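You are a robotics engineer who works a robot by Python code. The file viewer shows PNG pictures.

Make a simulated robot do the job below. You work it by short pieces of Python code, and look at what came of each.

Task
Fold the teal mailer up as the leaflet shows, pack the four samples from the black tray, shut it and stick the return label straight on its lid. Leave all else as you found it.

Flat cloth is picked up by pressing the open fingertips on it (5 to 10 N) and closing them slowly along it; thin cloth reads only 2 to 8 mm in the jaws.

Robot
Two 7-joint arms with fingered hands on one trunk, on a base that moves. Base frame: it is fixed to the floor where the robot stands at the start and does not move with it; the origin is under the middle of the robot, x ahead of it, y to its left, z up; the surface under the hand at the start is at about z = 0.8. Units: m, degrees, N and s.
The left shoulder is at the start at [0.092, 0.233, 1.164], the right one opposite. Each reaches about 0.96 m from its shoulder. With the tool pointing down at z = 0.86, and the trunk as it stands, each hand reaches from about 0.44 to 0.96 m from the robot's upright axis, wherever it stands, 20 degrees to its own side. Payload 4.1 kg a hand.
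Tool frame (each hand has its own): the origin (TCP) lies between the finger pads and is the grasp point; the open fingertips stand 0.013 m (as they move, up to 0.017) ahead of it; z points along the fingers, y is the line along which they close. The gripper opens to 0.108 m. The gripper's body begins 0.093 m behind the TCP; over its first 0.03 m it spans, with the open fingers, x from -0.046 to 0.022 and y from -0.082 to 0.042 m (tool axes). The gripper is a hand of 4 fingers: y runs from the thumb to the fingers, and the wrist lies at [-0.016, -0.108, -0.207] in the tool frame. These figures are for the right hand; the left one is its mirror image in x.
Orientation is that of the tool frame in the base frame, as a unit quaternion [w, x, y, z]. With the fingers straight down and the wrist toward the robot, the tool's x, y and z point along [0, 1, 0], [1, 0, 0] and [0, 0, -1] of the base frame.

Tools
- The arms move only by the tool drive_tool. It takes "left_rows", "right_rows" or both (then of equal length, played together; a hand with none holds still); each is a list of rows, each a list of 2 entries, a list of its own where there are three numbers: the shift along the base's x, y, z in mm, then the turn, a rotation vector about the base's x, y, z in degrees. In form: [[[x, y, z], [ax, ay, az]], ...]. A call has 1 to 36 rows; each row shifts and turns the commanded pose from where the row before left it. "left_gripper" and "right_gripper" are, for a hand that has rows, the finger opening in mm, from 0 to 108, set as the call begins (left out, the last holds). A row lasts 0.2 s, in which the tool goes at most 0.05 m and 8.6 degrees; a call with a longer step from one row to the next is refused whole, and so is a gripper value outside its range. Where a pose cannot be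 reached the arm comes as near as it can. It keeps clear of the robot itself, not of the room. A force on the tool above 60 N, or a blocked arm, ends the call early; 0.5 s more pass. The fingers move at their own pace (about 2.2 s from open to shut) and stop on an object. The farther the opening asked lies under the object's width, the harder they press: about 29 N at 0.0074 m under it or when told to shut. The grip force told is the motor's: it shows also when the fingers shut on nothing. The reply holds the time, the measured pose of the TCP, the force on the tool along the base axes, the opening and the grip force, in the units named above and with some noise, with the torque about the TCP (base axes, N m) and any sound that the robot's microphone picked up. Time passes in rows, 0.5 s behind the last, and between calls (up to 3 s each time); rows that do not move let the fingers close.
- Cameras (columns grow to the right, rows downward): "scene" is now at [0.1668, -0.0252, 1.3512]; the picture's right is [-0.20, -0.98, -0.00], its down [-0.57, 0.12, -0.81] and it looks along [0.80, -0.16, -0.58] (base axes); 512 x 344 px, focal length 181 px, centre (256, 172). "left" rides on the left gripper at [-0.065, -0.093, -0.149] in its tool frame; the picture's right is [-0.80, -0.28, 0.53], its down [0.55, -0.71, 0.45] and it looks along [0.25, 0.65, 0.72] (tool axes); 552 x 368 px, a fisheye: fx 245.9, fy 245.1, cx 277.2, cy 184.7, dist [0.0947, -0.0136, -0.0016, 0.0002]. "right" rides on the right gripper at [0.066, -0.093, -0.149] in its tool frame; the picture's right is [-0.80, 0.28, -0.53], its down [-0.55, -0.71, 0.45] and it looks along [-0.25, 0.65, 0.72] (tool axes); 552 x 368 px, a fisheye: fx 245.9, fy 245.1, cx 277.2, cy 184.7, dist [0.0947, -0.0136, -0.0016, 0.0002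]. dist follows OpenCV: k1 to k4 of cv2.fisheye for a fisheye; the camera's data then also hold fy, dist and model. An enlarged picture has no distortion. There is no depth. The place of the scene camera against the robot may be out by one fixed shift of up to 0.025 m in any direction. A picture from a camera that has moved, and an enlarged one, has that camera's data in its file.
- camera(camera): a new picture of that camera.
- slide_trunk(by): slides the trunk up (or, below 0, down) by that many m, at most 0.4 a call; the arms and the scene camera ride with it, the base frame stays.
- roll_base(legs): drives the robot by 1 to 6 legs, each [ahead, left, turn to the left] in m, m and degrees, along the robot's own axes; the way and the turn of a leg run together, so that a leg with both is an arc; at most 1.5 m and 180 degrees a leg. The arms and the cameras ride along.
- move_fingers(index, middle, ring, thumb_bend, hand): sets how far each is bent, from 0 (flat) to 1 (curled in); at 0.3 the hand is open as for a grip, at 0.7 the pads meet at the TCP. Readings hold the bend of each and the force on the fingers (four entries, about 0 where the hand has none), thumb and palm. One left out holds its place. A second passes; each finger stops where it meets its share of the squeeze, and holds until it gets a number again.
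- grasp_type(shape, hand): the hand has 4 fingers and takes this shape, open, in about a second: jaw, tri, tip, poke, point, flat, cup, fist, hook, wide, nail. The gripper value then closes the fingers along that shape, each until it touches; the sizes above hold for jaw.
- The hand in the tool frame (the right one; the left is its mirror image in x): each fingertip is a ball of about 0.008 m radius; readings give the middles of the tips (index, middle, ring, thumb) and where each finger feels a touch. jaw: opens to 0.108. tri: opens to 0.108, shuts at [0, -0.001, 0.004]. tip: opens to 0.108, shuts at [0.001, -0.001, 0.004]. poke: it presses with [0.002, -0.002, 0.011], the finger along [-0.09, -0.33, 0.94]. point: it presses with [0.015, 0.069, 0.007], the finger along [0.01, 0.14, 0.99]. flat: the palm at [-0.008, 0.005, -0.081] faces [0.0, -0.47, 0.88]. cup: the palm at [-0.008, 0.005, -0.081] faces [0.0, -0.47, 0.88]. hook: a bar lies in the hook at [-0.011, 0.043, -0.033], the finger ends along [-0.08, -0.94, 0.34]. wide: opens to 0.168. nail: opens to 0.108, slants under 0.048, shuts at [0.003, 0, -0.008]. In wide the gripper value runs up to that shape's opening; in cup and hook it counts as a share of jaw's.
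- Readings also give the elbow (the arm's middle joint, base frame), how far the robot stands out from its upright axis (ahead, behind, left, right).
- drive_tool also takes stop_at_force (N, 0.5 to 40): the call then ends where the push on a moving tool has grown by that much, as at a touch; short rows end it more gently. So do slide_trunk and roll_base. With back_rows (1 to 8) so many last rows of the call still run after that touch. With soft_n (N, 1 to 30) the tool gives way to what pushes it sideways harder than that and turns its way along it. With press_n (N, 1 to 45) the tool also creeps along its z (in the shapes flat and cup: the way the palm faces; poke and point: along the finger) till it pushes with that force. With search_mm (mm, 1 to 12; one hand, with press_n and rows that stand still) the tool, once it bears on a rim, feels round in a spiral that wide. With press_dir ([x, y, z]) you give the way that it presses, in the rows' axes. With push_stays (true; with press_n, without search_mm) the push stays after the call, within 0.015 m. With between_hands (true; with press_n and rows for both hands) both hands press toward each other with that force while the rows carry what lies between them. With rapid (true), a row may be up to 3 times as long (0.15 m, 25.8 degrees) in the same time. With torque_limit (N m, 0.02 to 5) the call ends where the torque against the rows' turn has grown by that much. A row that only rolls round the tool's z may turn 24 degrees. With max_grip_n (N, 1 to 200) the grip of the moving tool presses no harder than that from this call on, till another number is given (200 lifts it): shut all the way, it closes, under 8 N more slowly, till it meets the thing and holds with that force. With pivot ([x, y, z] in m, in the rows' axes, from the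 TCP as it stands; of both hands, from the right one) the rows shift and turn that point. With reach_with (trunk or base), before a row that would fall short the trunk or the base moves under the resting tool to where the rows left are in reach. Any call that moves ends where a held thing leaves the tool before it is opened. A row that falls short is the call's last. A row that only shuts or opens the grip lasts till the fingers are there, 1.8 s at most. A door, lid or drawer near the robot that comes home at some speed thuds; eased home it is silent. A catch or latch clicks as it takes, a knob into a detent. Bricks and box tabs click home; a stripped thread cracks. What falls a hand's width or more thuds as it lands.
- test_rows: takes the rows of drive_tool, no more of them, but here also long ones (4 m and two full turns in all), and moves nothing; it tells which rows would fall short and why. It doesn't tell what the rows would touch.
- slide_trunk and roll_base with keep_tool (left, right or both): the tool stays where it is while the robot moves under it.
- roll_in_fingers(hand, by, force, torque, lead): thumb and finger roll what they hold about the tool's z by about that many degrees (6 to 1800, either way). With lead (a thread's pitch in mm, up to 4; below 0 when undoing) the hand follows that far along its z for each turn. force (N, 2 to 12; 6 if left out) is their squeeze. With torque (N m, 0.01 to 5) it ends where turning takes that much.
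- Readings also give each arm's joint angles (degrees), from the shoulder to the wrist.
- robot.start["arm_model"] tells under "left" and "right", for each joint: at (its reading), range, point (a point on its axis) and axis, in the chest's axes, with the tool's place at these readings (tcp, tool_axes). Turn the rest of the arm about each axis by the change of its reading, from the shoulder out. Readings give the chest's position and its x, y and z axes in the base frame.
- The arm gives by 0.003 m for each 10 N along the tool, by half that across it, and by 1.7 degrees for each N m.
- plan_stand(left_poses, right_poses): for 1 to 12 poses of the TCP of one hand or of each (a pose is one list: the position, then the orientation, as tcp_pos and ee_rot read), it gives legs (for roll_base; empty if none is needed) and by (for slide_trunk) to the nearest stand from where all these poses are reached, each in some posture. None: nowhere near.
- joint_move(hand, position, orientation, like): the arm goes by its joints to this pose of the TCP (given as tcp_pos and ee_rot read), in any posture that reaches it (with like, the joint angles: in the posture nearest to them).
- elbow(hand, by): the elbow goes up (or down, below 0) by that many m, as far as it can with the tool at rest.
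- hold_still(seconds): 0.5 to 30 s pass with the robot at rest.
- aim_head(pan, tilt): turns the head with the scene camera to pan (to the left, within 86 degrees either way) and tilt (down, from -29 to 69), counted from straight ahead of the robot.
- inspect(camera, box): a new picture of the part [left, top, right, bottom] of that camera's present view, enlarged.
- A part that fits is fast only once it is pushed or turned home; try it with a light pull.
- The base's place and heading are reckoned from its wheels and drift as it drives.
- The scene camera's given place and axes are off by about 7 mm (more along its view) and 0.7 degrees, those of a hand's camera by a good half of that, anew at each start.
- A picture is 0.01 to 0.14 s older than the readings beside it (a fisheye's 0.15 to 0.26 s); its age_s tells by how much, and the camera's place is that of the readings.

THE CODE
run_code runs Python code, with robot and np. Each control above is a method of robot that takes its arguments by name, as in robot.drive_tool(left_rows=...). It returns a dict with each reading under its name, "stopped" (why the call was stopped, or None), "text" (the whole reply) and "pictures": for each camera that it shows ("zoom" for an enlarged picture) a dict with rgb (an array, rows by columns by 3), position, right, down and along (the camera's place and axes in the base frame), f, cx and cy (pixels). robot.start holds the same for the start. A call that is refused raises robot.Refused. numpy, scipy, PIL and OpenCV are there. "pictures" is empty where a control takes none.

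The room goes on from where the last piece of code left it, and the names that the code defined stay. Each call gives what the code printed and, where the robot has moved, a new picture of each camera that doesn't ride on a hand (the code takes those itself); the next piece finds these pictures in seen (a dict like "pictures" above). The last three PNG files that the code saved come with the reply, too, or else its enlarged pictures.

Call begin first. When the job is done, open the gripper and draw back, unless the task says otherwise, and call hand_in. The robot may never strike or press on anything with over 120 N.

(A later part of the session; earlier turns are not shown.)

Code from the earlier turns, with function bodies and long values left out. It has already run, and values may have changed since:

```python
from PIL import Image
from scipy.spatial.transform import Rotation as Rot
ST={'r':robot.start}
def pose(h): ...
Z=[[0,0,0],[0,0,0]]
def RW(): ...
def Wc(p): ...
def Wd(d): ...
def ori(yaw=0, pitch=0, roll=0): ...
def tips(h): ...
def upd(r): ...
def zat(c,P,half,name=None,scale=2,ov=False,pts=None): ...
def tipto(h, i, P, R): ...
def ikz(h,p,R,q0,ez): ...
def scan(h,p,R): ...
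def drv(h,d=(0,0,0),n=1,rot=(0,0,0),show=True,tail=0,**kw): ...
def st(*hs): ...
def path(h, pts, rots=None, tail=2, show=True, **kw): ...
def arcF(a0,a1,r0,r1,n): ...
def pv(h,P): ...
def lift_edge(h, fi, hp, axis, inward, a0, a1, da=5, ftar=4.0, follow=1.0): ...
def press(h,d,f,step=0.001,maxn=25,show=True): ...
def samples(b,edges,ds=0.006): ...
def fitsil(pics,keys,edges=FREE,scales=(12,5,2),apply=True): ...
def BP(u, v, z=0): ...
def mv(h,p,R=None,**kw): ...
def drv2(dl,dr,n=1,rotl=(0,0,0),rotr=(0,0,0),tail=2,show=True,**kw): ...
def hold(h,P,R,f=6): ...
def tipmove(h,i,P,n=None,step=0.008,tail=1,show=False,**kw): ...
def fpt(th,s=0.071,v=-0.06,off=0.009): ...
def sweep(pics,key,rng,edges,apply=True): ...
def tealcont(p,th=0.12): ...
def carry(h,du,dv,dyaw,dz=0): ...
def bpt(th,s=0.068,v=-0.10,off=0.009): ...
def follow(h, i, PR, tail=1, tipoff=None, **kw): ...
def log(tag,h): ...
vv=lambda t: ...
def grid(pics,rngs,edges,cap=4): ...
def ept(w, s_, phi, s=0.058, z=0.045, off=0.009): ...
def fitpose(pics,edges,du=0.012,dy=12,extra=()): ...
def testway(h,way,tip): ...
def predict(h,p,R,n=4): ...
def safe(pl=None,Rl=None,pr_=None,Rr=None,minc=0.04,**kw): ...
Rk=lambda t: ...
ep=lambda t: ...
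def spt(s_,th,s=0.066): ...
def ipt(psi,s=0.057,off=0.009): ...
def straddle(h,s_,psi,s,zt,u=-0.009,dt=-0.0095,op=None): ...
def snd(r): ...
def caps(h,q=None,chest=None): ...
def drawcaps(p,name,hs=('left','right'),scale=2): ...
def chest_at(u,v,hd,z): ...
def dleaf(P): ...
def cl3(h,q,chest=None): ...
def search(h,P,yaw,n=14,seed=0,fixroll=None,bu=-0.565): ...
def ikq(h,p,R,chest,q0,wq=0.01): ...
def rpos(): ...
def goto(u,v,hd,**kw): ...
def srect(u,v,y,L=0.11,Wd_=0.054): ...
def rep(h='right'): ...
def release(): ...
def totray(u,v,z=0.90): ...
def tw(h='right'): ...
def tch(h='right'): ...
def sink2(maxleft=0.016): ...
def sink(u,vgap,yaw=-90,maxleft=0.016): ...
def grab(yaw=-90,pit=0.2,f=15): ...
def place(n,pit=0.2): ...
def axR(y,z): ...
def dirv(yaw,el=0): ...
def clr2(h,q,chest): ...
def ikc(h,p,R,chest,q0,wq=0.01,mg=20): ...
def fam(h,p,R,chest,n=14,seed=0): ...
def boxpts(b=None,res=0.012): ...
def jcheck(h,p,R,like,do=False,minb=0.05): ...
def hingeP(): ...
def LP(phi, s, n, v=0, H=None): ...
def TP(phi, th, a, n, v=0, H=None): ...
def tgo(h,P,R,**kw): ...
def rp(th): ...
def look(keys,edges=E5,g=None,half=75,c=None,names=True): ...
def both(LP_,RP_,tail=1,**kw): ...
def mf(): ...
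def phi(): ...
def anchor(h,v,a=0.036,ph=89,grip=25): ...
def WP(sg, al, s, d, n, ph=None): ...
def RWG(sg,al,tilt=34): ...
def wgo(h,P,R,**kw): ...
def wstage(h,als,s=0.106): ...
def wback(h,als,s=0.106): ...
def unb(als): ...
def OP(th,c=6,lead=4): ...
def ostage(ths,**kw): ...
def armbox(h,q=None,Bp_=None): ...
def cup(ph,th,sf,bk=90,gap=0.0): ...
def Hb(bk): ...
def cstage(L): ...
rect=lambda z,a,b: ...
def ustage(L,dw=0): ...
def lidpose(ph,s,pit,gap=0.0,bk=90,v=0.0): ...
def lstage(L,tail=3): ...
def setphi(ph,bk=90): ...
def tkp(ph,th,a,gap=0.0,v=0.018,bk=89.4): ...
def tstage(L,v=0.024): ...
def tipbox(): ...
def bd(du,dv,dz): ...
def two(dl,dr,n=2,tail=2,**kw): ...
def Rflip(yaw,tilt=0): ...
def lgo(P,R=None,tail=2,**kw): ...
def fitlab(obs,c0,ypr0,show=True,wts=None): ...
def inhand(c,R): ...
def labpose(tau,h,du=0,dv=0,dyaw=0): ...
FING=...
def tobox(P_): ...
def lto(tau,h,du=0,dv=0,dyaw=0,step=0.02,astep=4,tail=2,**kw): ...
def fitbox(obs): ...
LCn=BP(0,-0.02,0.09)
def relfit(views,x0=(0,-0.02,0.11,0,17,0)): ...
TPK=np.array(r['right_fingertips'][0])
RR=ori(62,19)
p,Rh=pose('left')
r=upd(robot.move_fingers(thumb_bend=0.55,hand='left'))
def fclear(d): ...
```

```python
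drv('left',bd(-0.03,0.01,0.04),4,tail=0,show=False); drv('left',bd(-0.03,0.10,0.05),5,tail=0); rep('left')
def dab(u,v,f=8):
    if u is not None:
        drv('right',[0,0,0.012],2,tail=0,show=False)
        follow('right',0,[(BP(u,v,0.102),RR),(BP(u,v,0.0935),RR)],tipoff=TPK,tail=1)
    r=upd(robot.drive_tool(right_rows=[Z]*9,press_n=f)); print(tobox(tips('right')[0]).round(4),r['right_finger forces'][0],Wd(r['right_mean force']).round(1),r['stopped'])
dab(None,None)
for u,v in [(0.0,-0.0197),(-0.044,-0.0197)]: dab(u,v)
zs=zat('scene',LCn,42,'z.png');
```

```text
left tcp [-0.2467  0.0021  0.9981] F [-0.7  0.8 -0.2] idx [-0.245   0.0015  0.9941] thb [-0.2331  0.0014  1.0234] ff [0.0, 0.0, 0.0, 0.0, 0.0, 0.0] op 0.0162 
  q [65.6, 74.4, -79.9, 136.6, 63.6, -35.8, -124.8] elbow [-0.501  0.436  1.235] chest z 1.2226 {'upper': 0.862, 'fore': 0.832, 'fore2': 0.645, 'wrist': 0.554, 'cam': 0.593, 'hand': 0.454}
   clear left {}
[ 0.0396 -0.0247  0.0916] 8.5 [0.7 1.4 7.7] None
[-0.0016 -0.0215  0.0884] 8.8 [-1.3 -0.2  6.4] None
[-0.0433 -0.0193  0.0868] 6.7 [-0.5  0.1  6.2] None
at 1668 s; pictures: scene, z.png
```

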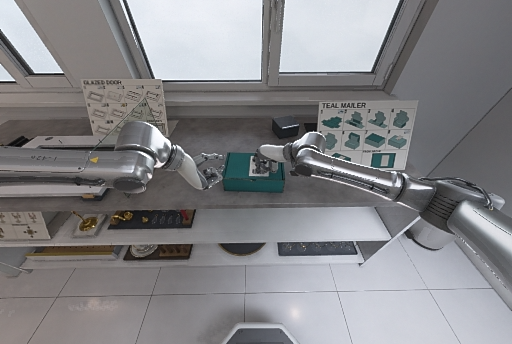

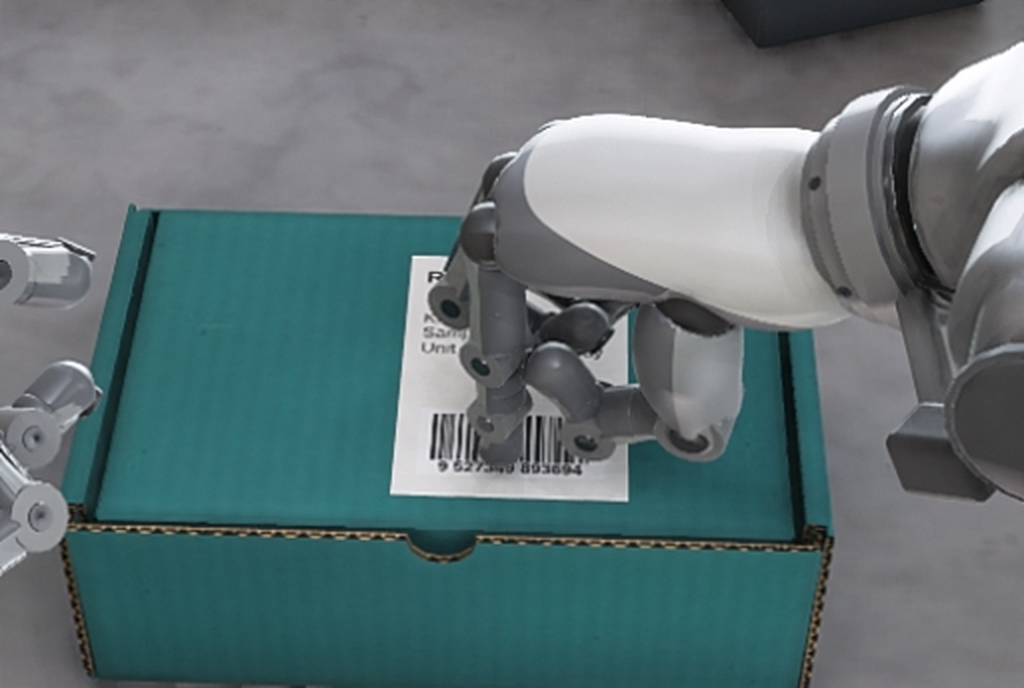

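```python
for u,v in [(-0.045,0.006),(0.0,0.006),(0.045,0.006),(0.045,-0.046),(0.0,-0.046),(-0.045,-0.046),(-0.022,-0.0197),(0.022,-0.0197)]: dab(u,v)
drv('right',[0,0,0.015],3,tail=0,show=False)
follow('right',0,[(BP(0.07,-0.07,0.20),RR)],tipoff=TPK,tail=2); st(); rep('right')
zs=zat('scene',BP(0,0,0.07),46,'z.png'); zr=zat('right',BP(0,-0.01,0.08),115,'r.png');
```

```text
[-0.0441  0.006   0.085 ] 8.2 [0.  0.  5.3] None
[-0.0027  0.0038  0.0888] 6.4 [-1.7 -0.6  6.5] None
[0.0432 0.0048 0.09  ] 8.6 [-0.6 -0.6  6.3] None
[ 0.043  -0.0467  0.0896] 8.7 [-0.6 -0.1  6.4] None
[-0.0005 -0.0465  0.0894] 8.0 [-0.6 -0.4  6.3] None
[-0.0439 -0.045   0.0867] 8.0 [-0.3  0.3  5.3] None
[-0.0252 -0.0176  0.0879] 7.8 [-0.9 -0.1  6. ] None
[ 0.0217 -0.0193  0.0906] 7.3 [-0.6 -0.6  6.6] None
left tcp [-0.2455  0.0017  0.9992] F [ 0.8 -0.1  0.6] idx [-0.2438  0.0011  0.9952] thb [-2.3190e-01  1.0000e-03  1.0244e+00] ff [0.0, 0.0, 0.0, 0.0, 0.0, 0.0] op 0.0162 
right tcp [-0.0494 -0.1771  1.0039] F [ 0.5  0.4 -0.4] idx [-0.0506 -0.1745  1.0017] thb [-0.0627 -0.1887  1.0456] ff [0.1, 0.1, 0.0, 0.1, 0.0, 0.0] op 0.0 
  q [64.4, 41.2, -52.1, 84.3, 89.3, -44.7, -19.0] elbow [-0.409 -0.524  1.142] chest z 1.2205 {'upper': 0.394, 'fore': 0.319, 'fore2': 0.247, 'wrist': 0.142, 'cam': 0.199, 'hand': 0.152}
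   clear right {'leaflet': (0.137, 'wrist')}
at 1707 s; pictures: scene, z.png, r.png
```

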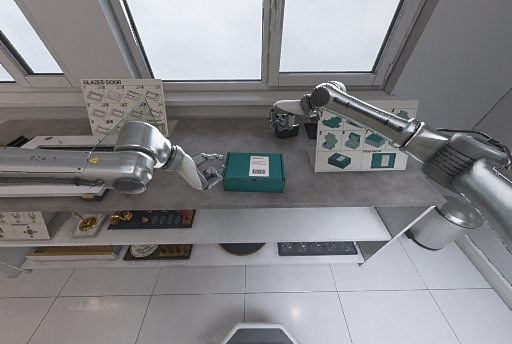

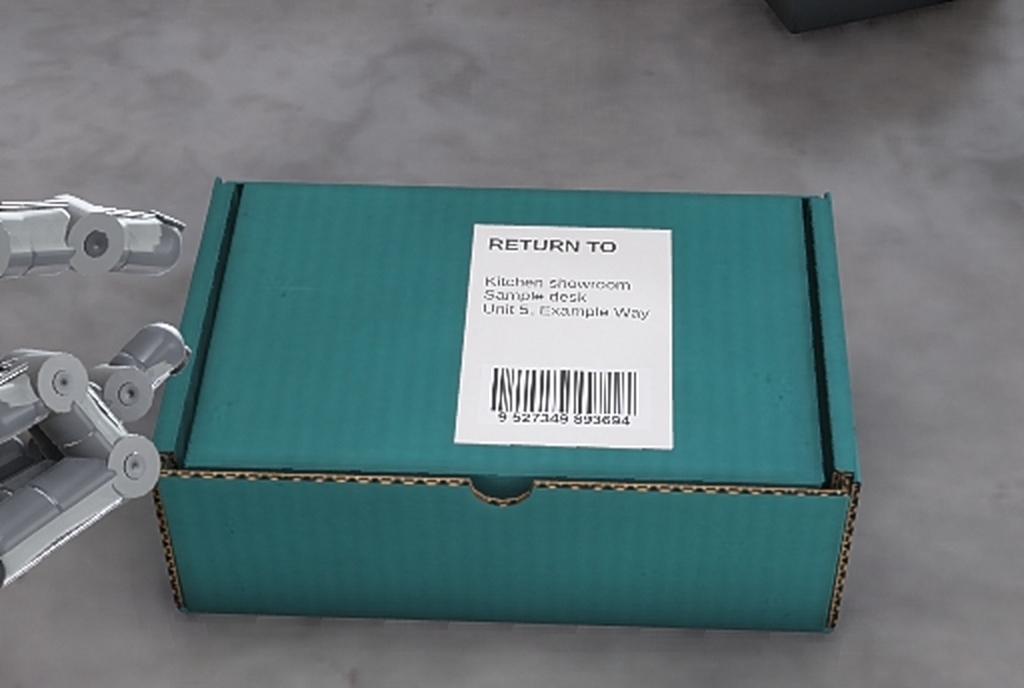

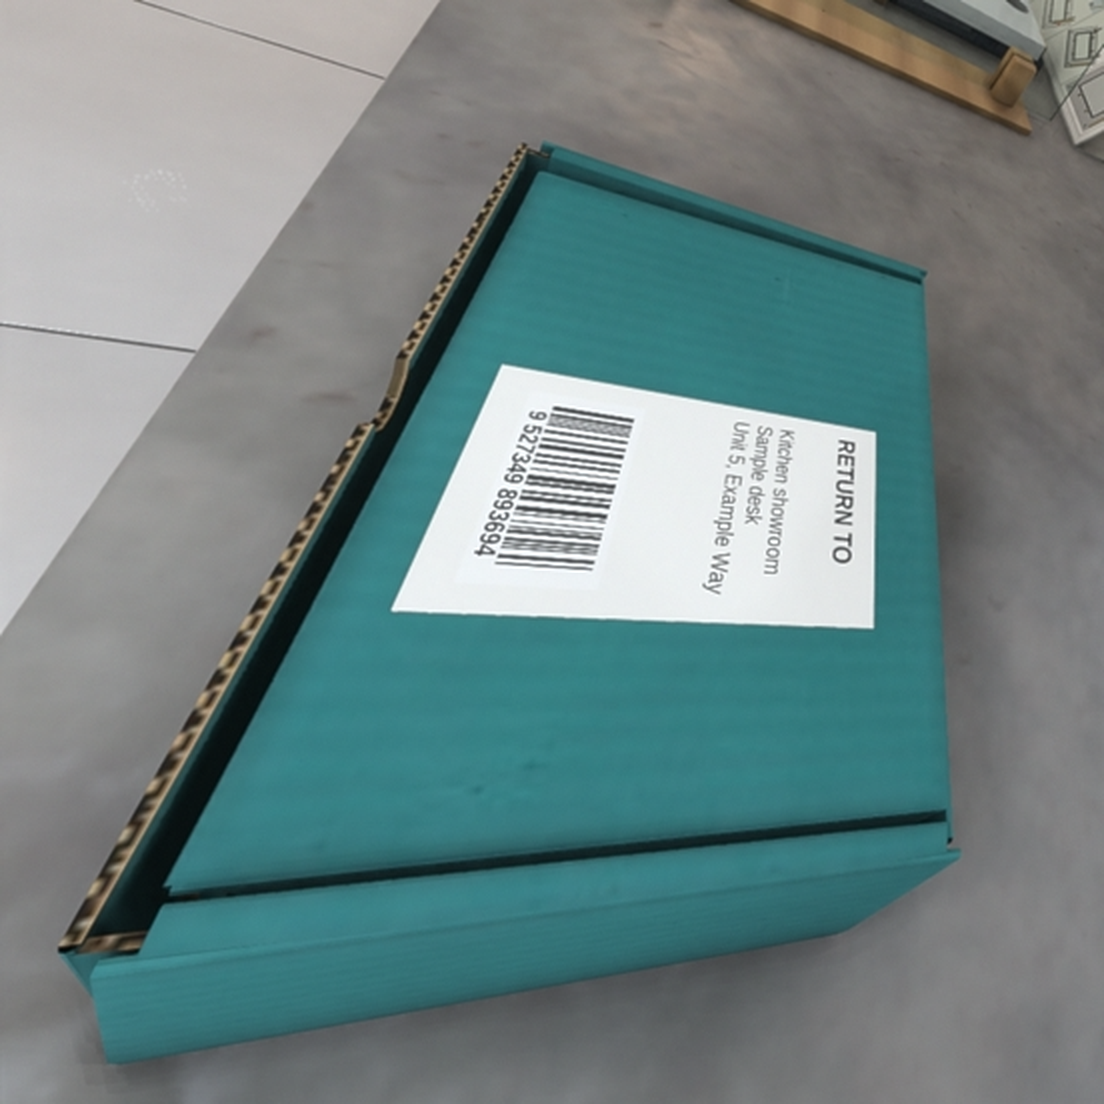

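```python
V=[(zs,{'TL':(474,224),'TR':(671,230),'BR':(673,449),'BL':(454,443),'br':(830,193),'fr':(859,473),'bl':(216,178)}),
   (zr,{'TL':(876,432),'TR':(874,628),'BR':(391,611),'BL':(503,364),'br':(960,851),'fr':(92,968),'fl':(546,143),'bl':(926,272)})]
cb,Rb=relfit(V,(0,-0.02,0.083,0,0,0))
z0=zs
follow('right',0,[(BP(-0.005,-0.0197,0.105),RR),(BP(-0.005,-0.0197,0.092),RR)],tipoff=TPK,tail=1)
r=upd(robot.drive_tool(right_rows=[Z]*8,press_n=2)); st('right'); mf()
d=list(map(float,RW().apply(bd(0.001,0,0))*1000))
r=upd(robot.drive_tool(right_rows=[[d,[0,0,0]]]*10+[Z]*2,press_n=2)); st('right'); mf(); print(tobox(tips('right')[0]).round(4))
drv('right',[0,0,0.015],3,tail=0,show=False)
follow('right',0,[(BP(0.07,-0.07,0.20),RR)],tipoff=TPK,tail=2)
zs=zat('scene',BP(0,0,0.07),46,'z.png'); zr=zat('right',BP(0,-0.01,0.08),115,'r.png');
```

```text
c [-0.0047 -0.0204  0.0807] ypr [-0.16 -2.16  0.48] rms 0.75 {'BL': [-0.0617, 0.0178, 0.0789], 'BR': [-0.0619, -0.0584, 0.0782], 'TL': [0.0525, 0.0175, 0.0832], 'TR': [0.0523, -0.0587, 0.0826]}
right tcp [-0.1183 -0.1235  0.8925] F [-0.1 -0.5  2.3] idx [-0.1197 -0.1211  0.8897] thb [-0.1318 -0.135   0.9342] ff [2.6, 0.0, 0.0, 0.0, 0.1, 0.0] op 0.0 
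    meanF [[-0.0, 0.0, -0.0], [-0.2, 0.2, 1.2]]
right tcp [-0.1071 -0.1224  0.8914] F [ 0.2 -0.2  1.8] idx [-0.1086 -0.1201  0.8886] thb [-0.1211 -0.1348  0.9321] ff [0.8, 0.1, 0.0, 0.0, 0.0, 0.0] op 0.0 
    meanF [[-0.4, 0.5, -0.2], [-0.4, -0.1, 1.7]]
[ 0.0063 -0.0202  0.0886]
at 1719 s; pictures: scene, z.png, r.png
```

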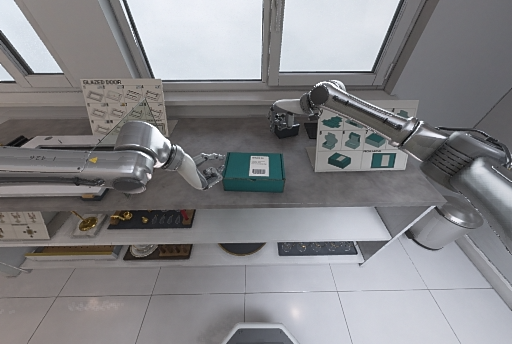

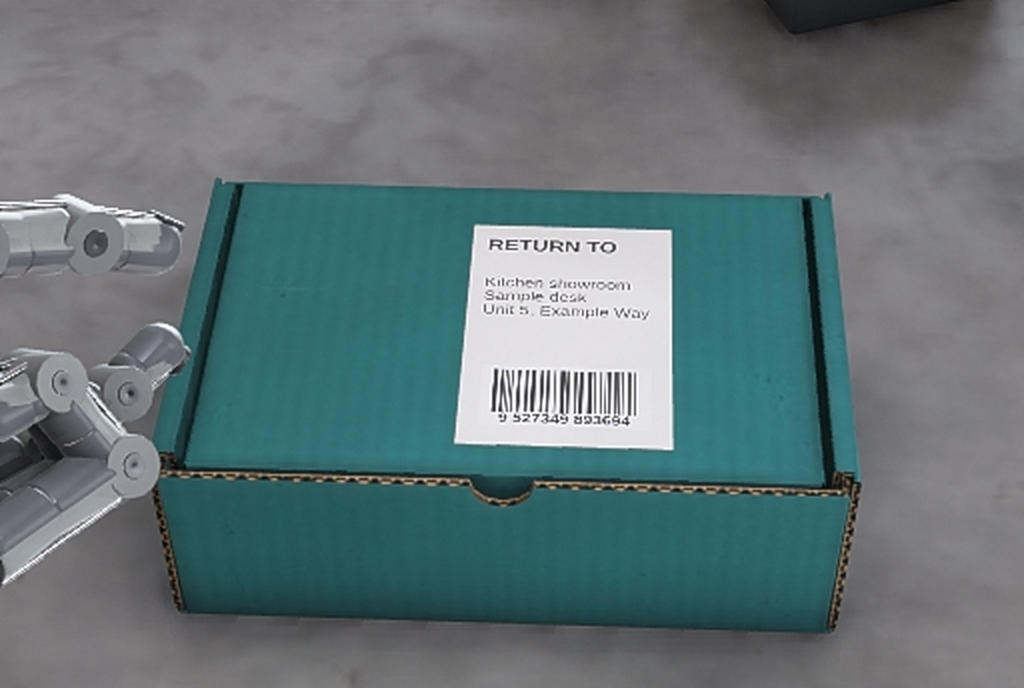

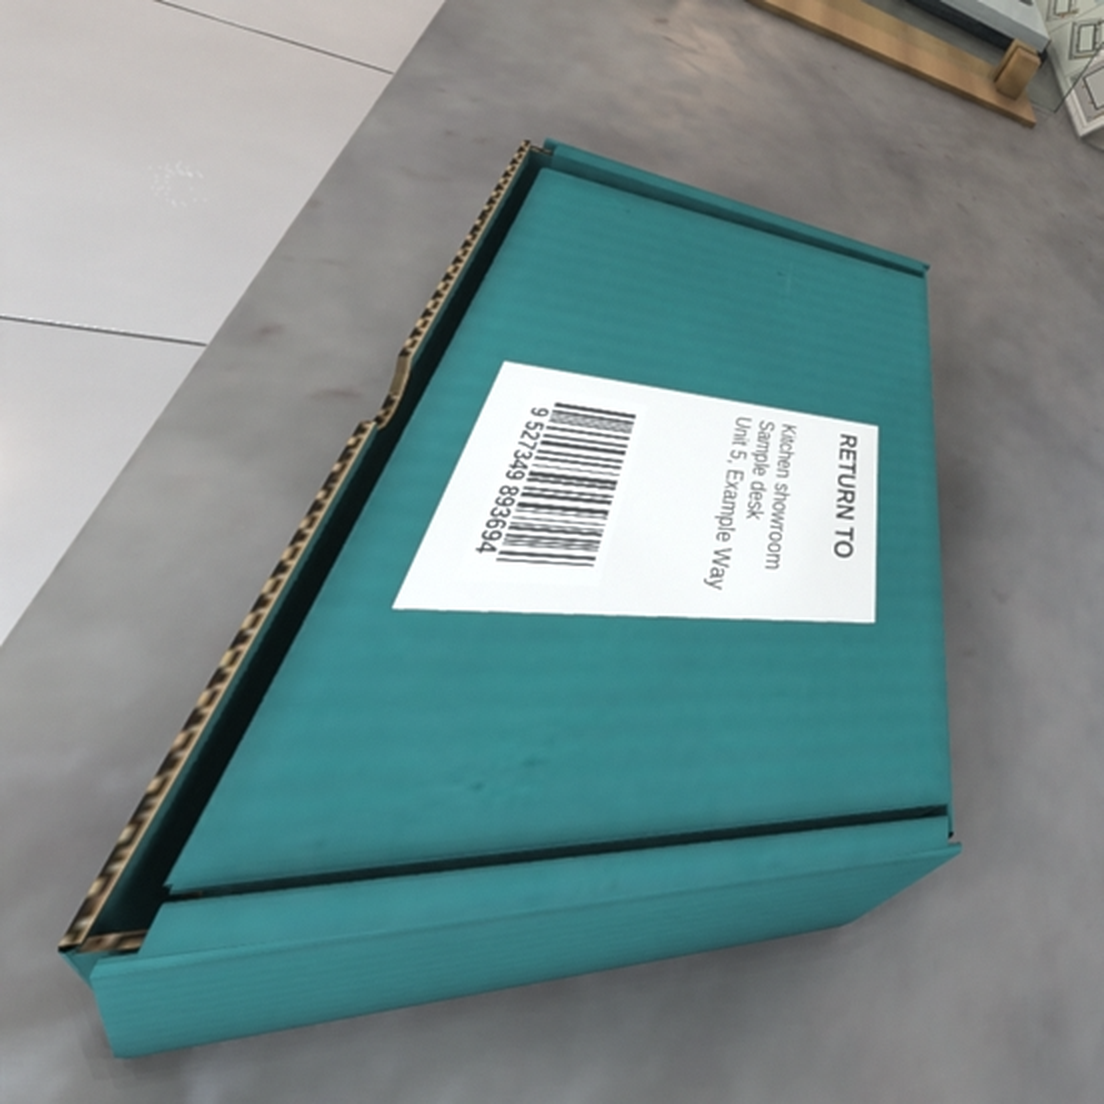

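```python
R2=ori(62,32)
follow('right',0,[(BP(-0.005,-0.0197,0.11),R2),(BP(-0.005,-0.0197,0.091),R2)],tipoff=TPK,tail=1); print(armbox('right')); rep('right')
r=upd(robot.drive_tool(right_rows=[Z]*8,press_n=2)); st('right'); mf()
for k in range(2):
    r=upd(robot.drive_tool(right_rows=[[d,[0,0,0]]]*5,press_n=2)); st('right'); print(tobox(tips('right')[0]).round(4))
    r=upd(robot.hold_still(seconds=1)); mf()
drv('right',[0,0,0.015],3,tail=0,show=False)
follow('right',0,[(BP(0.07,-0.07,0.20),RR)],tipoff=TPK,tail=2)
zs=zat('scene',BP(0,0,0.07),46,'z.png');
```

```text
({'fore': 0.27, 'fore2': 0.119, 'wrist': 0.056, 'cam': 0.08}, np.float64(0.892))
  q [46.5, 37.9, -54.3, 95.4, 73.7, -23.9, -15.5] elbow [-0.466 -0.534  1.033] chest z 1.2216 {'upper': 0.391, 'fore': 0.315, 'fore2': 0.254, 'wrist': 0.159, 'cam': 0.207, 'hand': 0.179}
   clear right {'leaflet': (0.154, 'wrist')}
right tcp [-0.1198 -0.123   0.8898] F [-1.  -0.3  2.2] idx [-0.1214 -0.1195  0.8876] thb [-0.1378 -0.1436  0.9257] ff [2.2, 0.0, 0.1, 0.0, 0.0, 0.1] op 0.0 
    meanF [[-0.1, -0.2, 0.2], [0.2, -0.1, 1.2]]
right tcp [-0.1151 -0.1219  0.8899] F [-1.3  0.1  2.1] idx [-0.116  -0.1183  0.8876] thb [-0.133  -0.1425  0.9258] ff [2.7, 0.0, 0.0, 0.0, 0.0, 0.1] op 0.0 
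[-0.0012 -0.019   0.0876]
    meanF [[-0.3, -0.1, -0.2], [-0.5, 0.1, 2.8]]
right tcp [-0.111  -0.1228  0.8912] F [-1.6 -0.6  2.1] idx [-0.1118 -0.1194  0.8888] thb [-0.129  -0.1433  0.9271] ff [2.1, 0.0, 0.0, 0.1, 0.0, 0.0] op 0.0 
[ 0.0031 -0.0198  0.0888]
    meanF [[0.3, 0.0, -0.1], [-0.6, 0.5, 2.1]]
at 1732 s; pictures: scene, z.png
```

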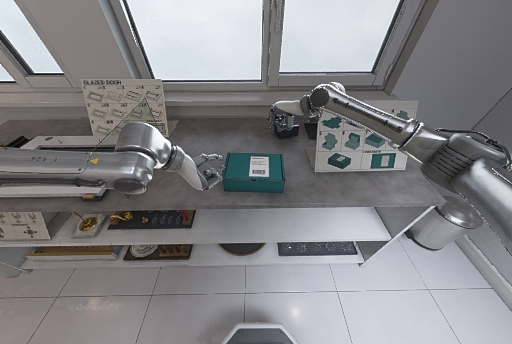

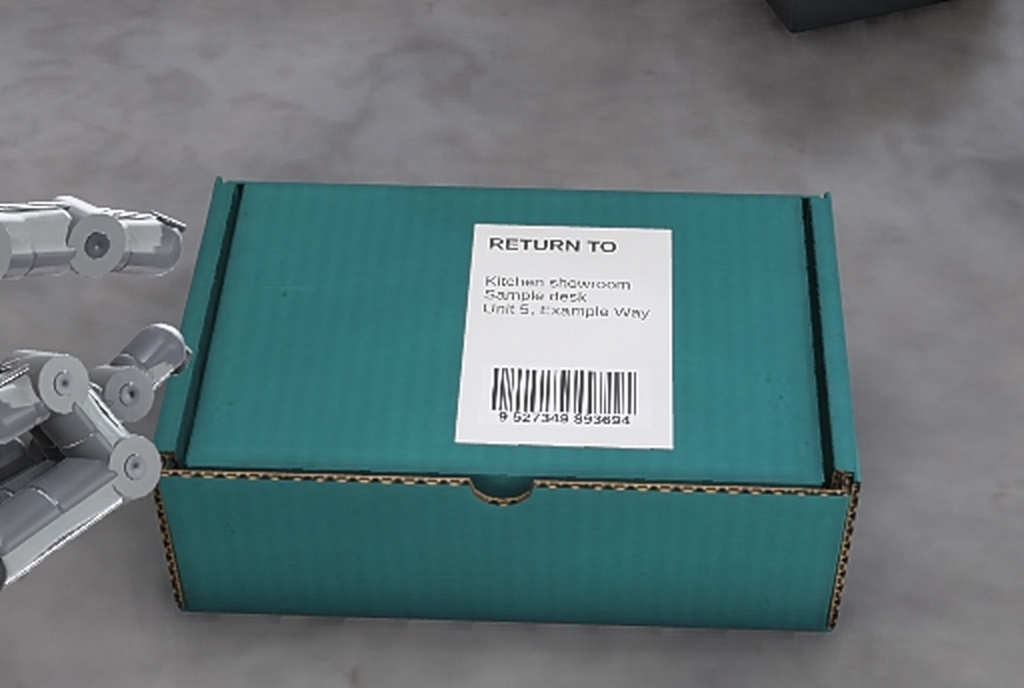

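```python
follow('right',0,[(BP(0.03,0.0,0.11),RR),(BP(0.03,0.0,0.093),RR)],tipoff=TPK,tail=1)
r=upd(robot.drive_tool(right_rows=[Z]*9,press_n=9,push_stays=True)); st('right')
r=upd(robot.move_fingers(thumb_bend=0.42,hand='left'))
p,Rh=pose('left'); RLw=RW()*Rot.from_euler('z',12,degrees=True)*RW().inv()*Rh
follow('left',0,[(BP(-0.125,0.035,0.13),RLw),(BP(-0.11,0.022,0.068),RLw),(BP(-0.098,0.022,0.068),RLw)],tail=2); st('left'); print(armbox('left')); rep('left')
for k in range(12):
    r=drv('left',bd(0.0015,0,0),1,tail=2,show=False); print(k,tobox(tips('left')[0]).round(4),r['left_finger forces'],Wd(r['left_mean force']).round(1))
    if sum(r['left_finger forces'])>3.2: break
zs=zat('scene',BP(0,0,0.07),46,'z.png'); zr=zat('right',BP(-0.075,-0.06,0.08),110,'r.png');
```

```text
right tcp [-0.084  -0.1041  0.892 ] F [-1.4  0.5  9.9] idx [-0.0854 -0.1017  0.8888] thb [-0.098  -0.1171  0.9328] ff [9.6, 0.0, 0.0, 0.0, 0.1, 0.0] op 0.0 
left tcp [-0.212  -0.0698  0.8713] F [-0.7  0.   0.3] idx [-0.2102 -0.07    0.8673] thb [-0.1916 -0.0668  0.9126] ff [0.0, 0.0, 0.0, 0.1, 0.1, 0.0] op 0.034 
({'fore': 0.314, 'fore2': 0.203, 'wrist': 0.109, 'cam': 0.109}, np.float64(0.847))
  q [50.5, 51.0, -79.6, 120.9, 31.4, -44.2, -102.5] elbow [-0.46   0.36   1.086] chest z 1.2251 {'upper': 0.812, 'fore': 0.708, 'fore2': 0.527, 'wrist': 0.436, 'cam': 0.493, 'hand': 0.338}
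   clear left {'glass': (0.18, 'fore')}
0 [-0.0965  0.0238  0.0686] [0.1, 0.0, 0.0, 0.1, 0.0, 0.0] [ 0.   0.1 -0.4]
1 [-0.0959  0.0237  0.0672] [0.0, 0.1, 0.0, 0.1, 0.0, 0.1] [-0.1 -0.3  0.2]
2 [-0.094   0.0223  0.0674] [0.1, 0.0, 0.0, 0.1, 0.0, 0.0] [0.3 0.2 0. ]
3 [-0.0914  0.0227  0.0677] [0.0, 0.1, 0.0, 0.0, 0.0, 0.1] [ 0.1 -0.4 -0. ]
4 [-0.0904  0.0225  0.0678] [0.1, 0.1, 0.0, 0.1, 0.0, 0.0] [0.3 0.4 0.1]
5 [-0.0893  0.0235  0.0678] [0.6, 0.0, 0.0, 0.0, 0.0, 0.0] [-0.9  0.1  0.1]
6 [-0.0889  0.0233  0.0683] [2.8, 0.1, 0.0, 0.0, 0.0, 0.1] [-3.1  0.7  0. ]
7 [-0.0866  0.0229  0.0673] [2.9, 0.0, 0.0, 0.1, 0.1, 0.0] [-2.9  1.2 -0.3]
8 [-0.0875  0.0243  0.067 ] [3.0, 0.0, 0.0, 0.1, 0.1, 0.0] [-3.2  0.2  1.1]
9 [-0.0843  0.0232  0.0667] [3.1, 0.0, 0.0, 0.2, 0.0, 0.0] [-2.5  0.5  0.5]
at 1752 s; pictures: scene, z.png, r.png
```

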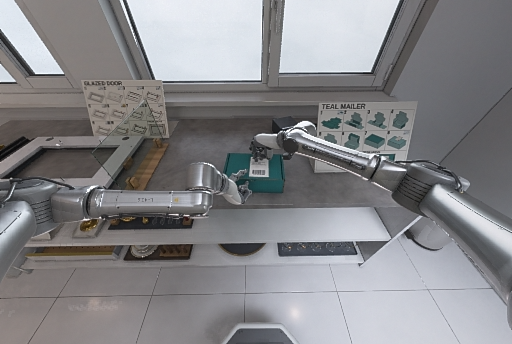

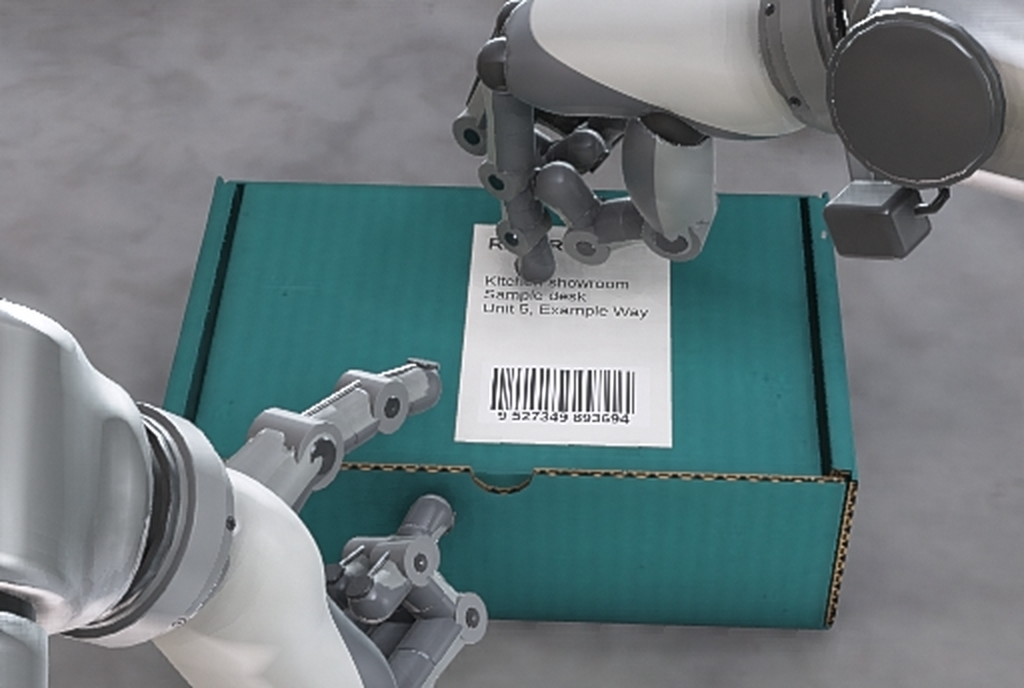

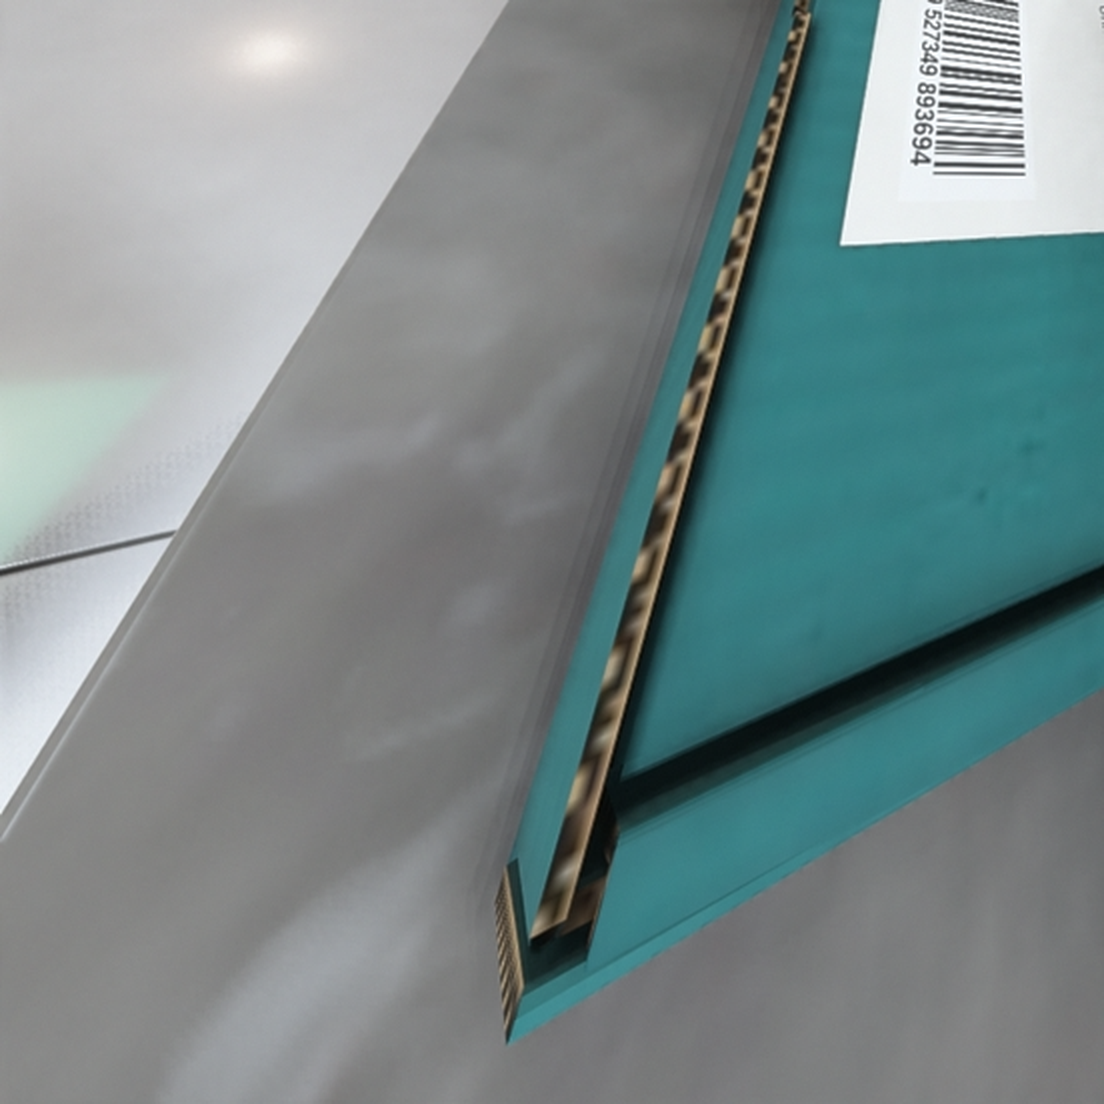

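```python
r=upd(robot.hold_still(seconds=28)); st(); mf()
drv('left',bd(-0.012,0,0),8,tail=1); drv('left',bd(-0.04,0.02,0.03),4,tail=0,show=False); drv('left',bd(-0.01,0.10,0.09),5,tail=0)
drv('right',[0,0,0.02],5,tail=0,show=False)
follow('right',0,[(BP(0.07,-0.07,0.20),RR)],tipoff=TPK,tail=2)
r=upd(robot.hold_still(seconds=10))
zs=zat('scene',BP(0,0,0.07),46,'z.png'); zr=zat('right',BP(0,-0.01,0.08),115,'r.png');
```

```text
left tcp [-0.1971 -0.0705  0.8721] F [-2.5 -0.   0.3] idx [-0.1953 -0.0707  0.8681] thb [-0.1767 -0.0676  0.9134] ff [2.5, 0.1, 0.0, 0.1, 0.0, 0.0] op 0.0344 
right tcp [-0.0844 -0.1054  0.8928] F [-0.9 -0.6  8.9] idx [-0.0916 -0.11    0.8903] thb [-0.0979 -0.1184  0.9337] ff [9.4, 0.0, 0.0, 0.0, 0.0, 0.0] op 0.0 
    meanF [[-2.6, 0.5, 0.2], [-1.5, -0.8, 9.4]]
left tcp [-0.2103 -0.0701  0.8721] F [-1.  -0.  -0.7] idx [-0.2085 -0.0703  0.8681] thb [-0.1899 -0.0671  0.9134] ff [0.0, 0.1, 0.1, 0.0, 0.0, 0.0] op 0.0341 
left tcp [-0.2511  0.0527  0.9921] F [-1.3  0.  -0.1] idx [-0.2493  0.0524  0.9881] thb [-0.2307  0.0556  1.0334] ff [0.1, 0.0, 0.0, 0.0, 0.0, 0.0] op 0.0339
at 1799 s; pictures: scene, z.png, r.png
```

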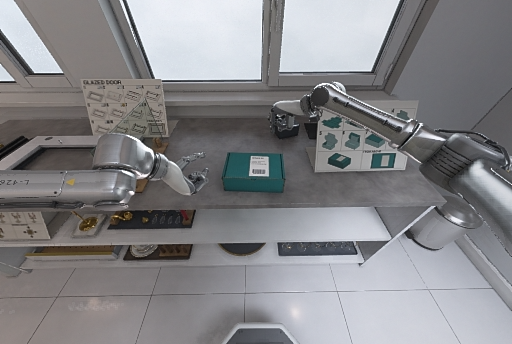

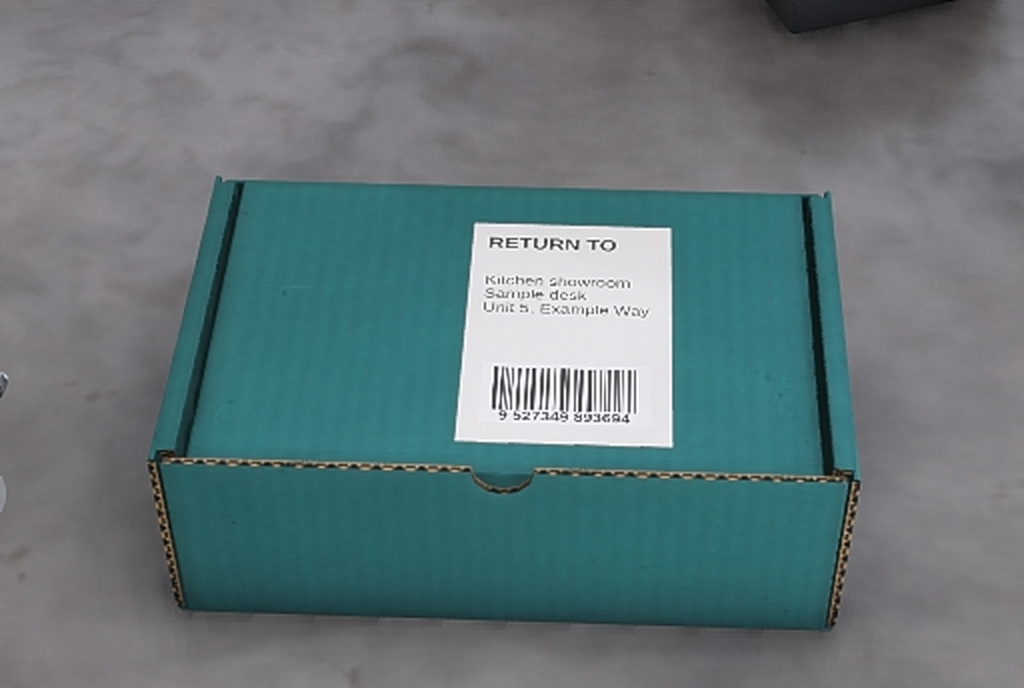

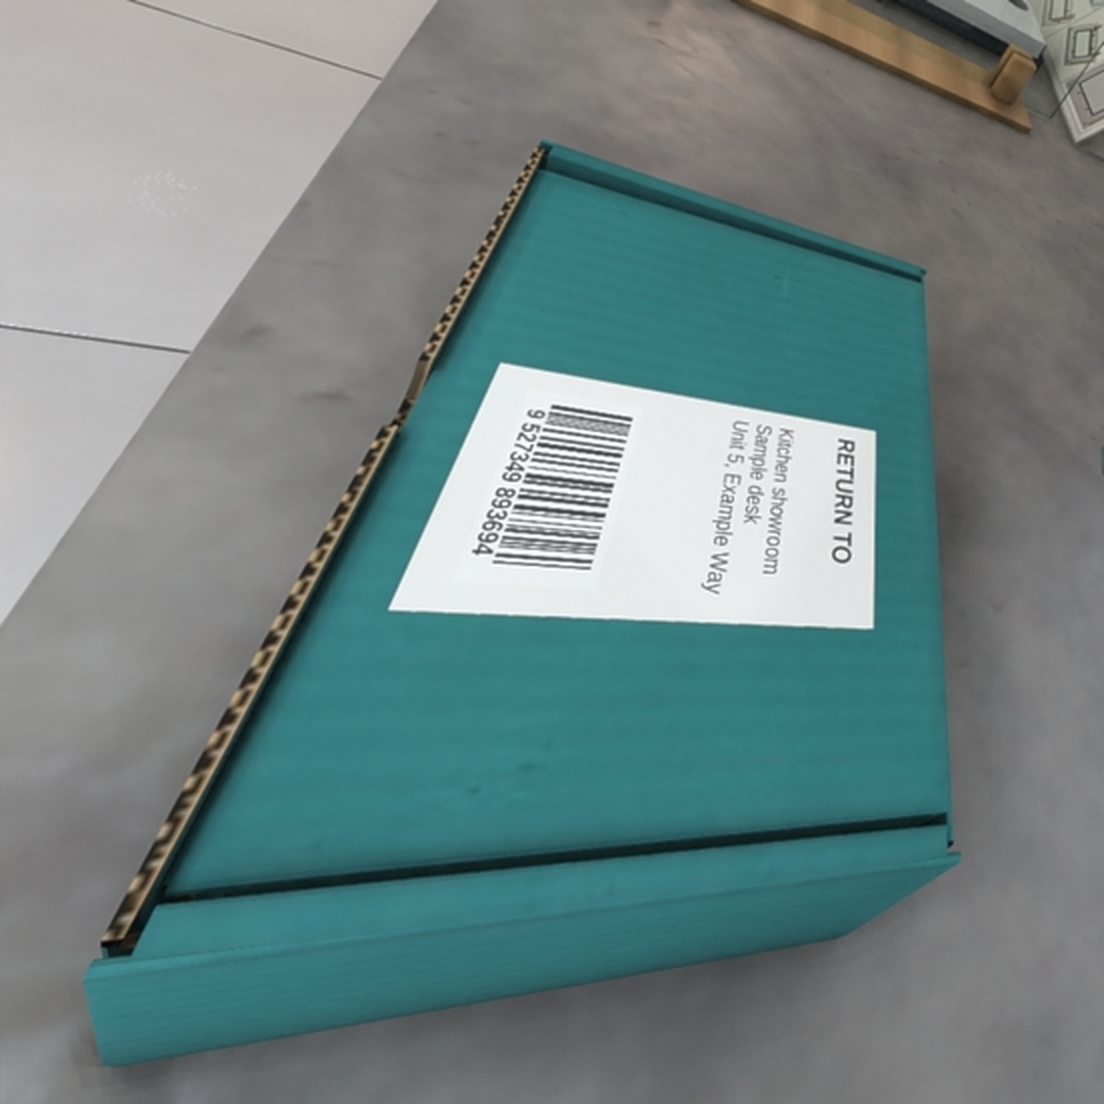

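```python
drv('right',[-0.04,0,0.07],3,tail=0); drv('left',[0,0,0.04],2,tail=0)
goto(-1.05,-0.11,-1.3)
upd(robot.grasp_type(shape='jaw',hand='right')); upd(robot.grasp_type(shape='jaw',hand='left'))
upd(robot.drive_tool(left_rows=[Z]*4,right_rows=[Z]*4,left_gripper=108,right_gripper=108,max_grip_n=200))
upd(robot.hold_still(seconds=30)); st(); rep('left'); rep('right')
s0=robot.start['pictures']['scene']['rgb']; Image.fromarray(s0).resize((1024,688),Image.LANCZOS).save('s0.png')
zat('scene',np.array([0.05,-0.1,0.85]),150,'s1.png'); zat('scene',BP(0,0,0.07),35,'z.png');
```

```text
right tcp [-0.089  -0.1786  1.071 ] F [ 0.4  0.6 -0.4] idx [-0.0906 -0.1765  1.0681] thb [-0.1023 -0.1916  1.112 ] ff [0.0, 0.1, 0.0, 0.0, 0.0, 0.0] op 0.0 
left tcp [-0.2504  0.0535  1.0326] F [ 1.   0.3 -0.1] idx [-0.2486  0.0532  1.0286] thb [-0.23    0.0564  1.0739] ff [0.0, 0.0, 0.0, 0.0, 0.0, 0.1] op 0.0339 
robot at [-1.05  -0.114 -1.236] None
left tcp [-0.4791  0.0524  1.0322] F [-0.3 -0.2 -0.5] idx [-0.4994  0.047   0.9733] thb [-0.4537  0.0567  1.088 ] ff [0.1, 0.0, 0.0, 0.0, 0.0, 0.0] op 0.1053 
right tcp [-0.3174 -0.1808  1.0706] F [-0.4  0.   0.2] idx [-0.2969 -0.1233  1.0866] thb [-0.3387 -0.234   1.0482] ff [0.1, 0.1, 0.0, 0.0, 0.0, 0.0] op 0.105 
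  q [63.0, 82.3, -75.6, 142.2, 57.4, -39.1, -110.8] elbow [-0.774  0.461  1.258] chest z 1.2231 {'upper': 1.037, 'fore': 1.013, 'fore2': 0.839, 'wrist': 0.744, 'cam': 0.78, 'hand': 0.638}
   clear left {}
  q [66.5, 47.5, -50.9, 96.0, 87.7, -47.2, -8.3] elbow [-0.649 -0.554  1.172] chest z 1.2231 {'upper': 0.619, 'fore': 0.557, 'fore2': 0.505, 'wrist': 0.398, 'cam': 0.461, 'hand': 0.364}
   clear right {}
at 1836 s; pictures: scene, s0.png, s1.png, z.png
```

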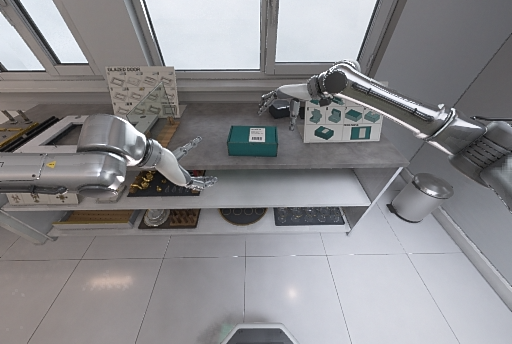

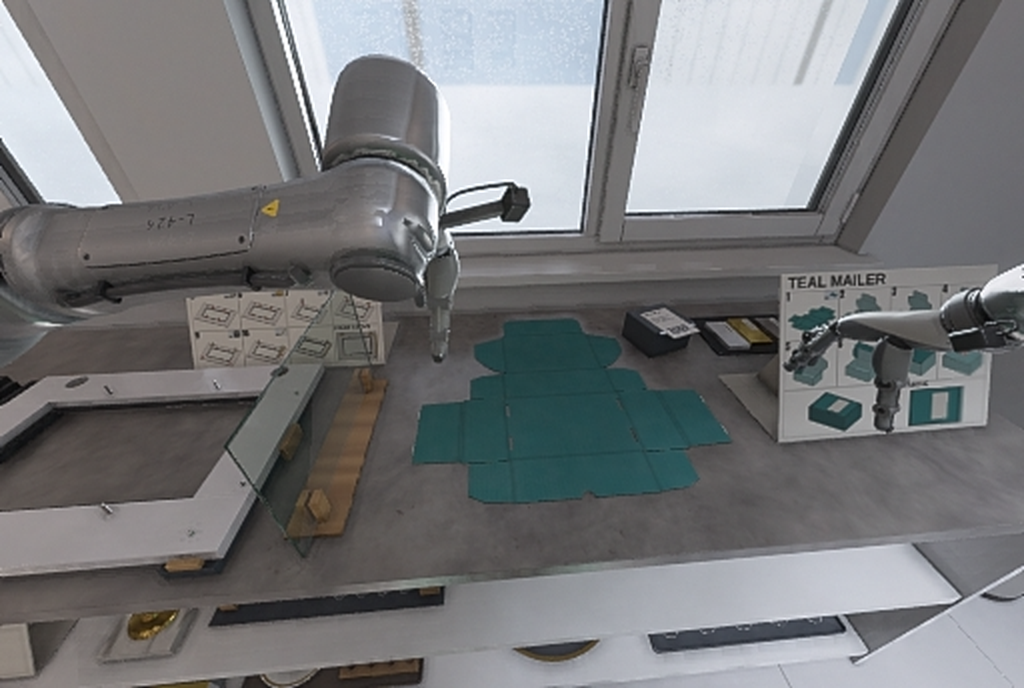

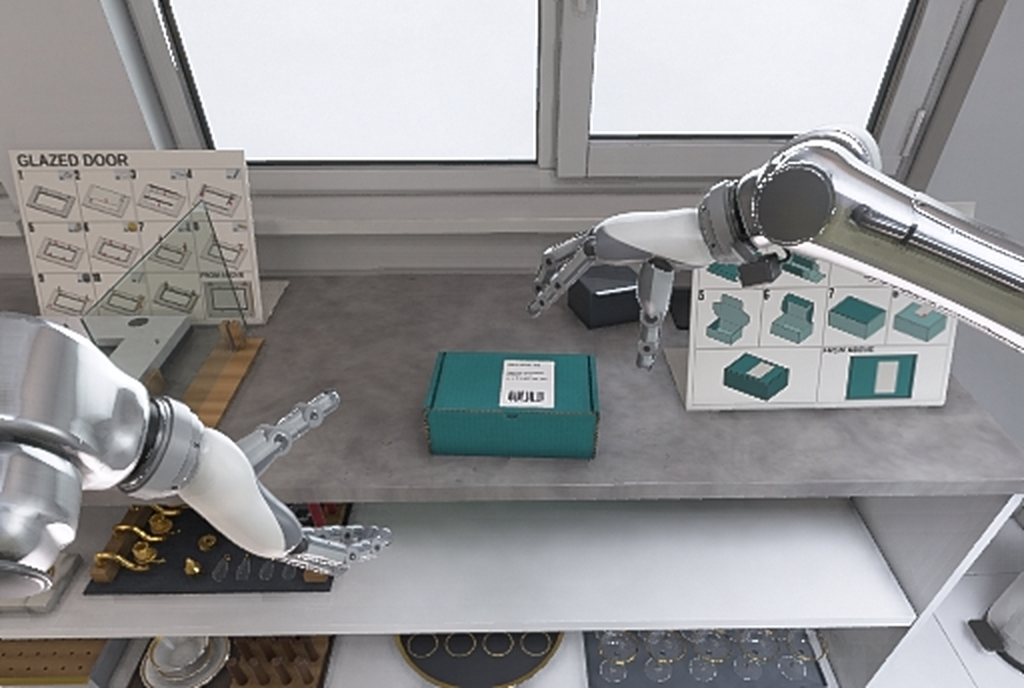

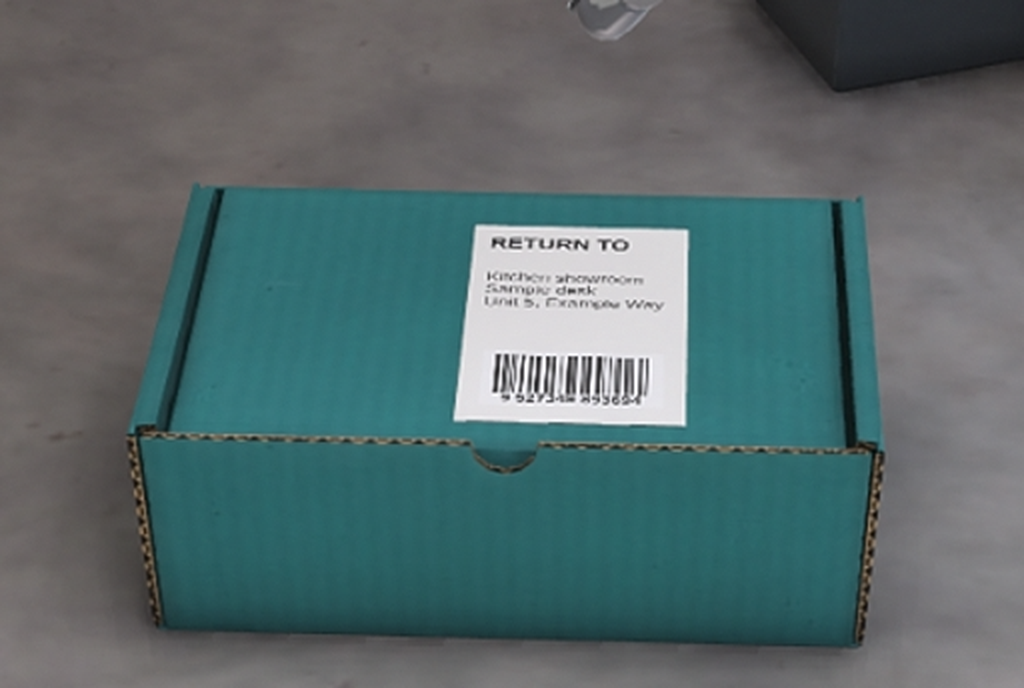

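Request:
hand_in()

```text
Handed in.
```

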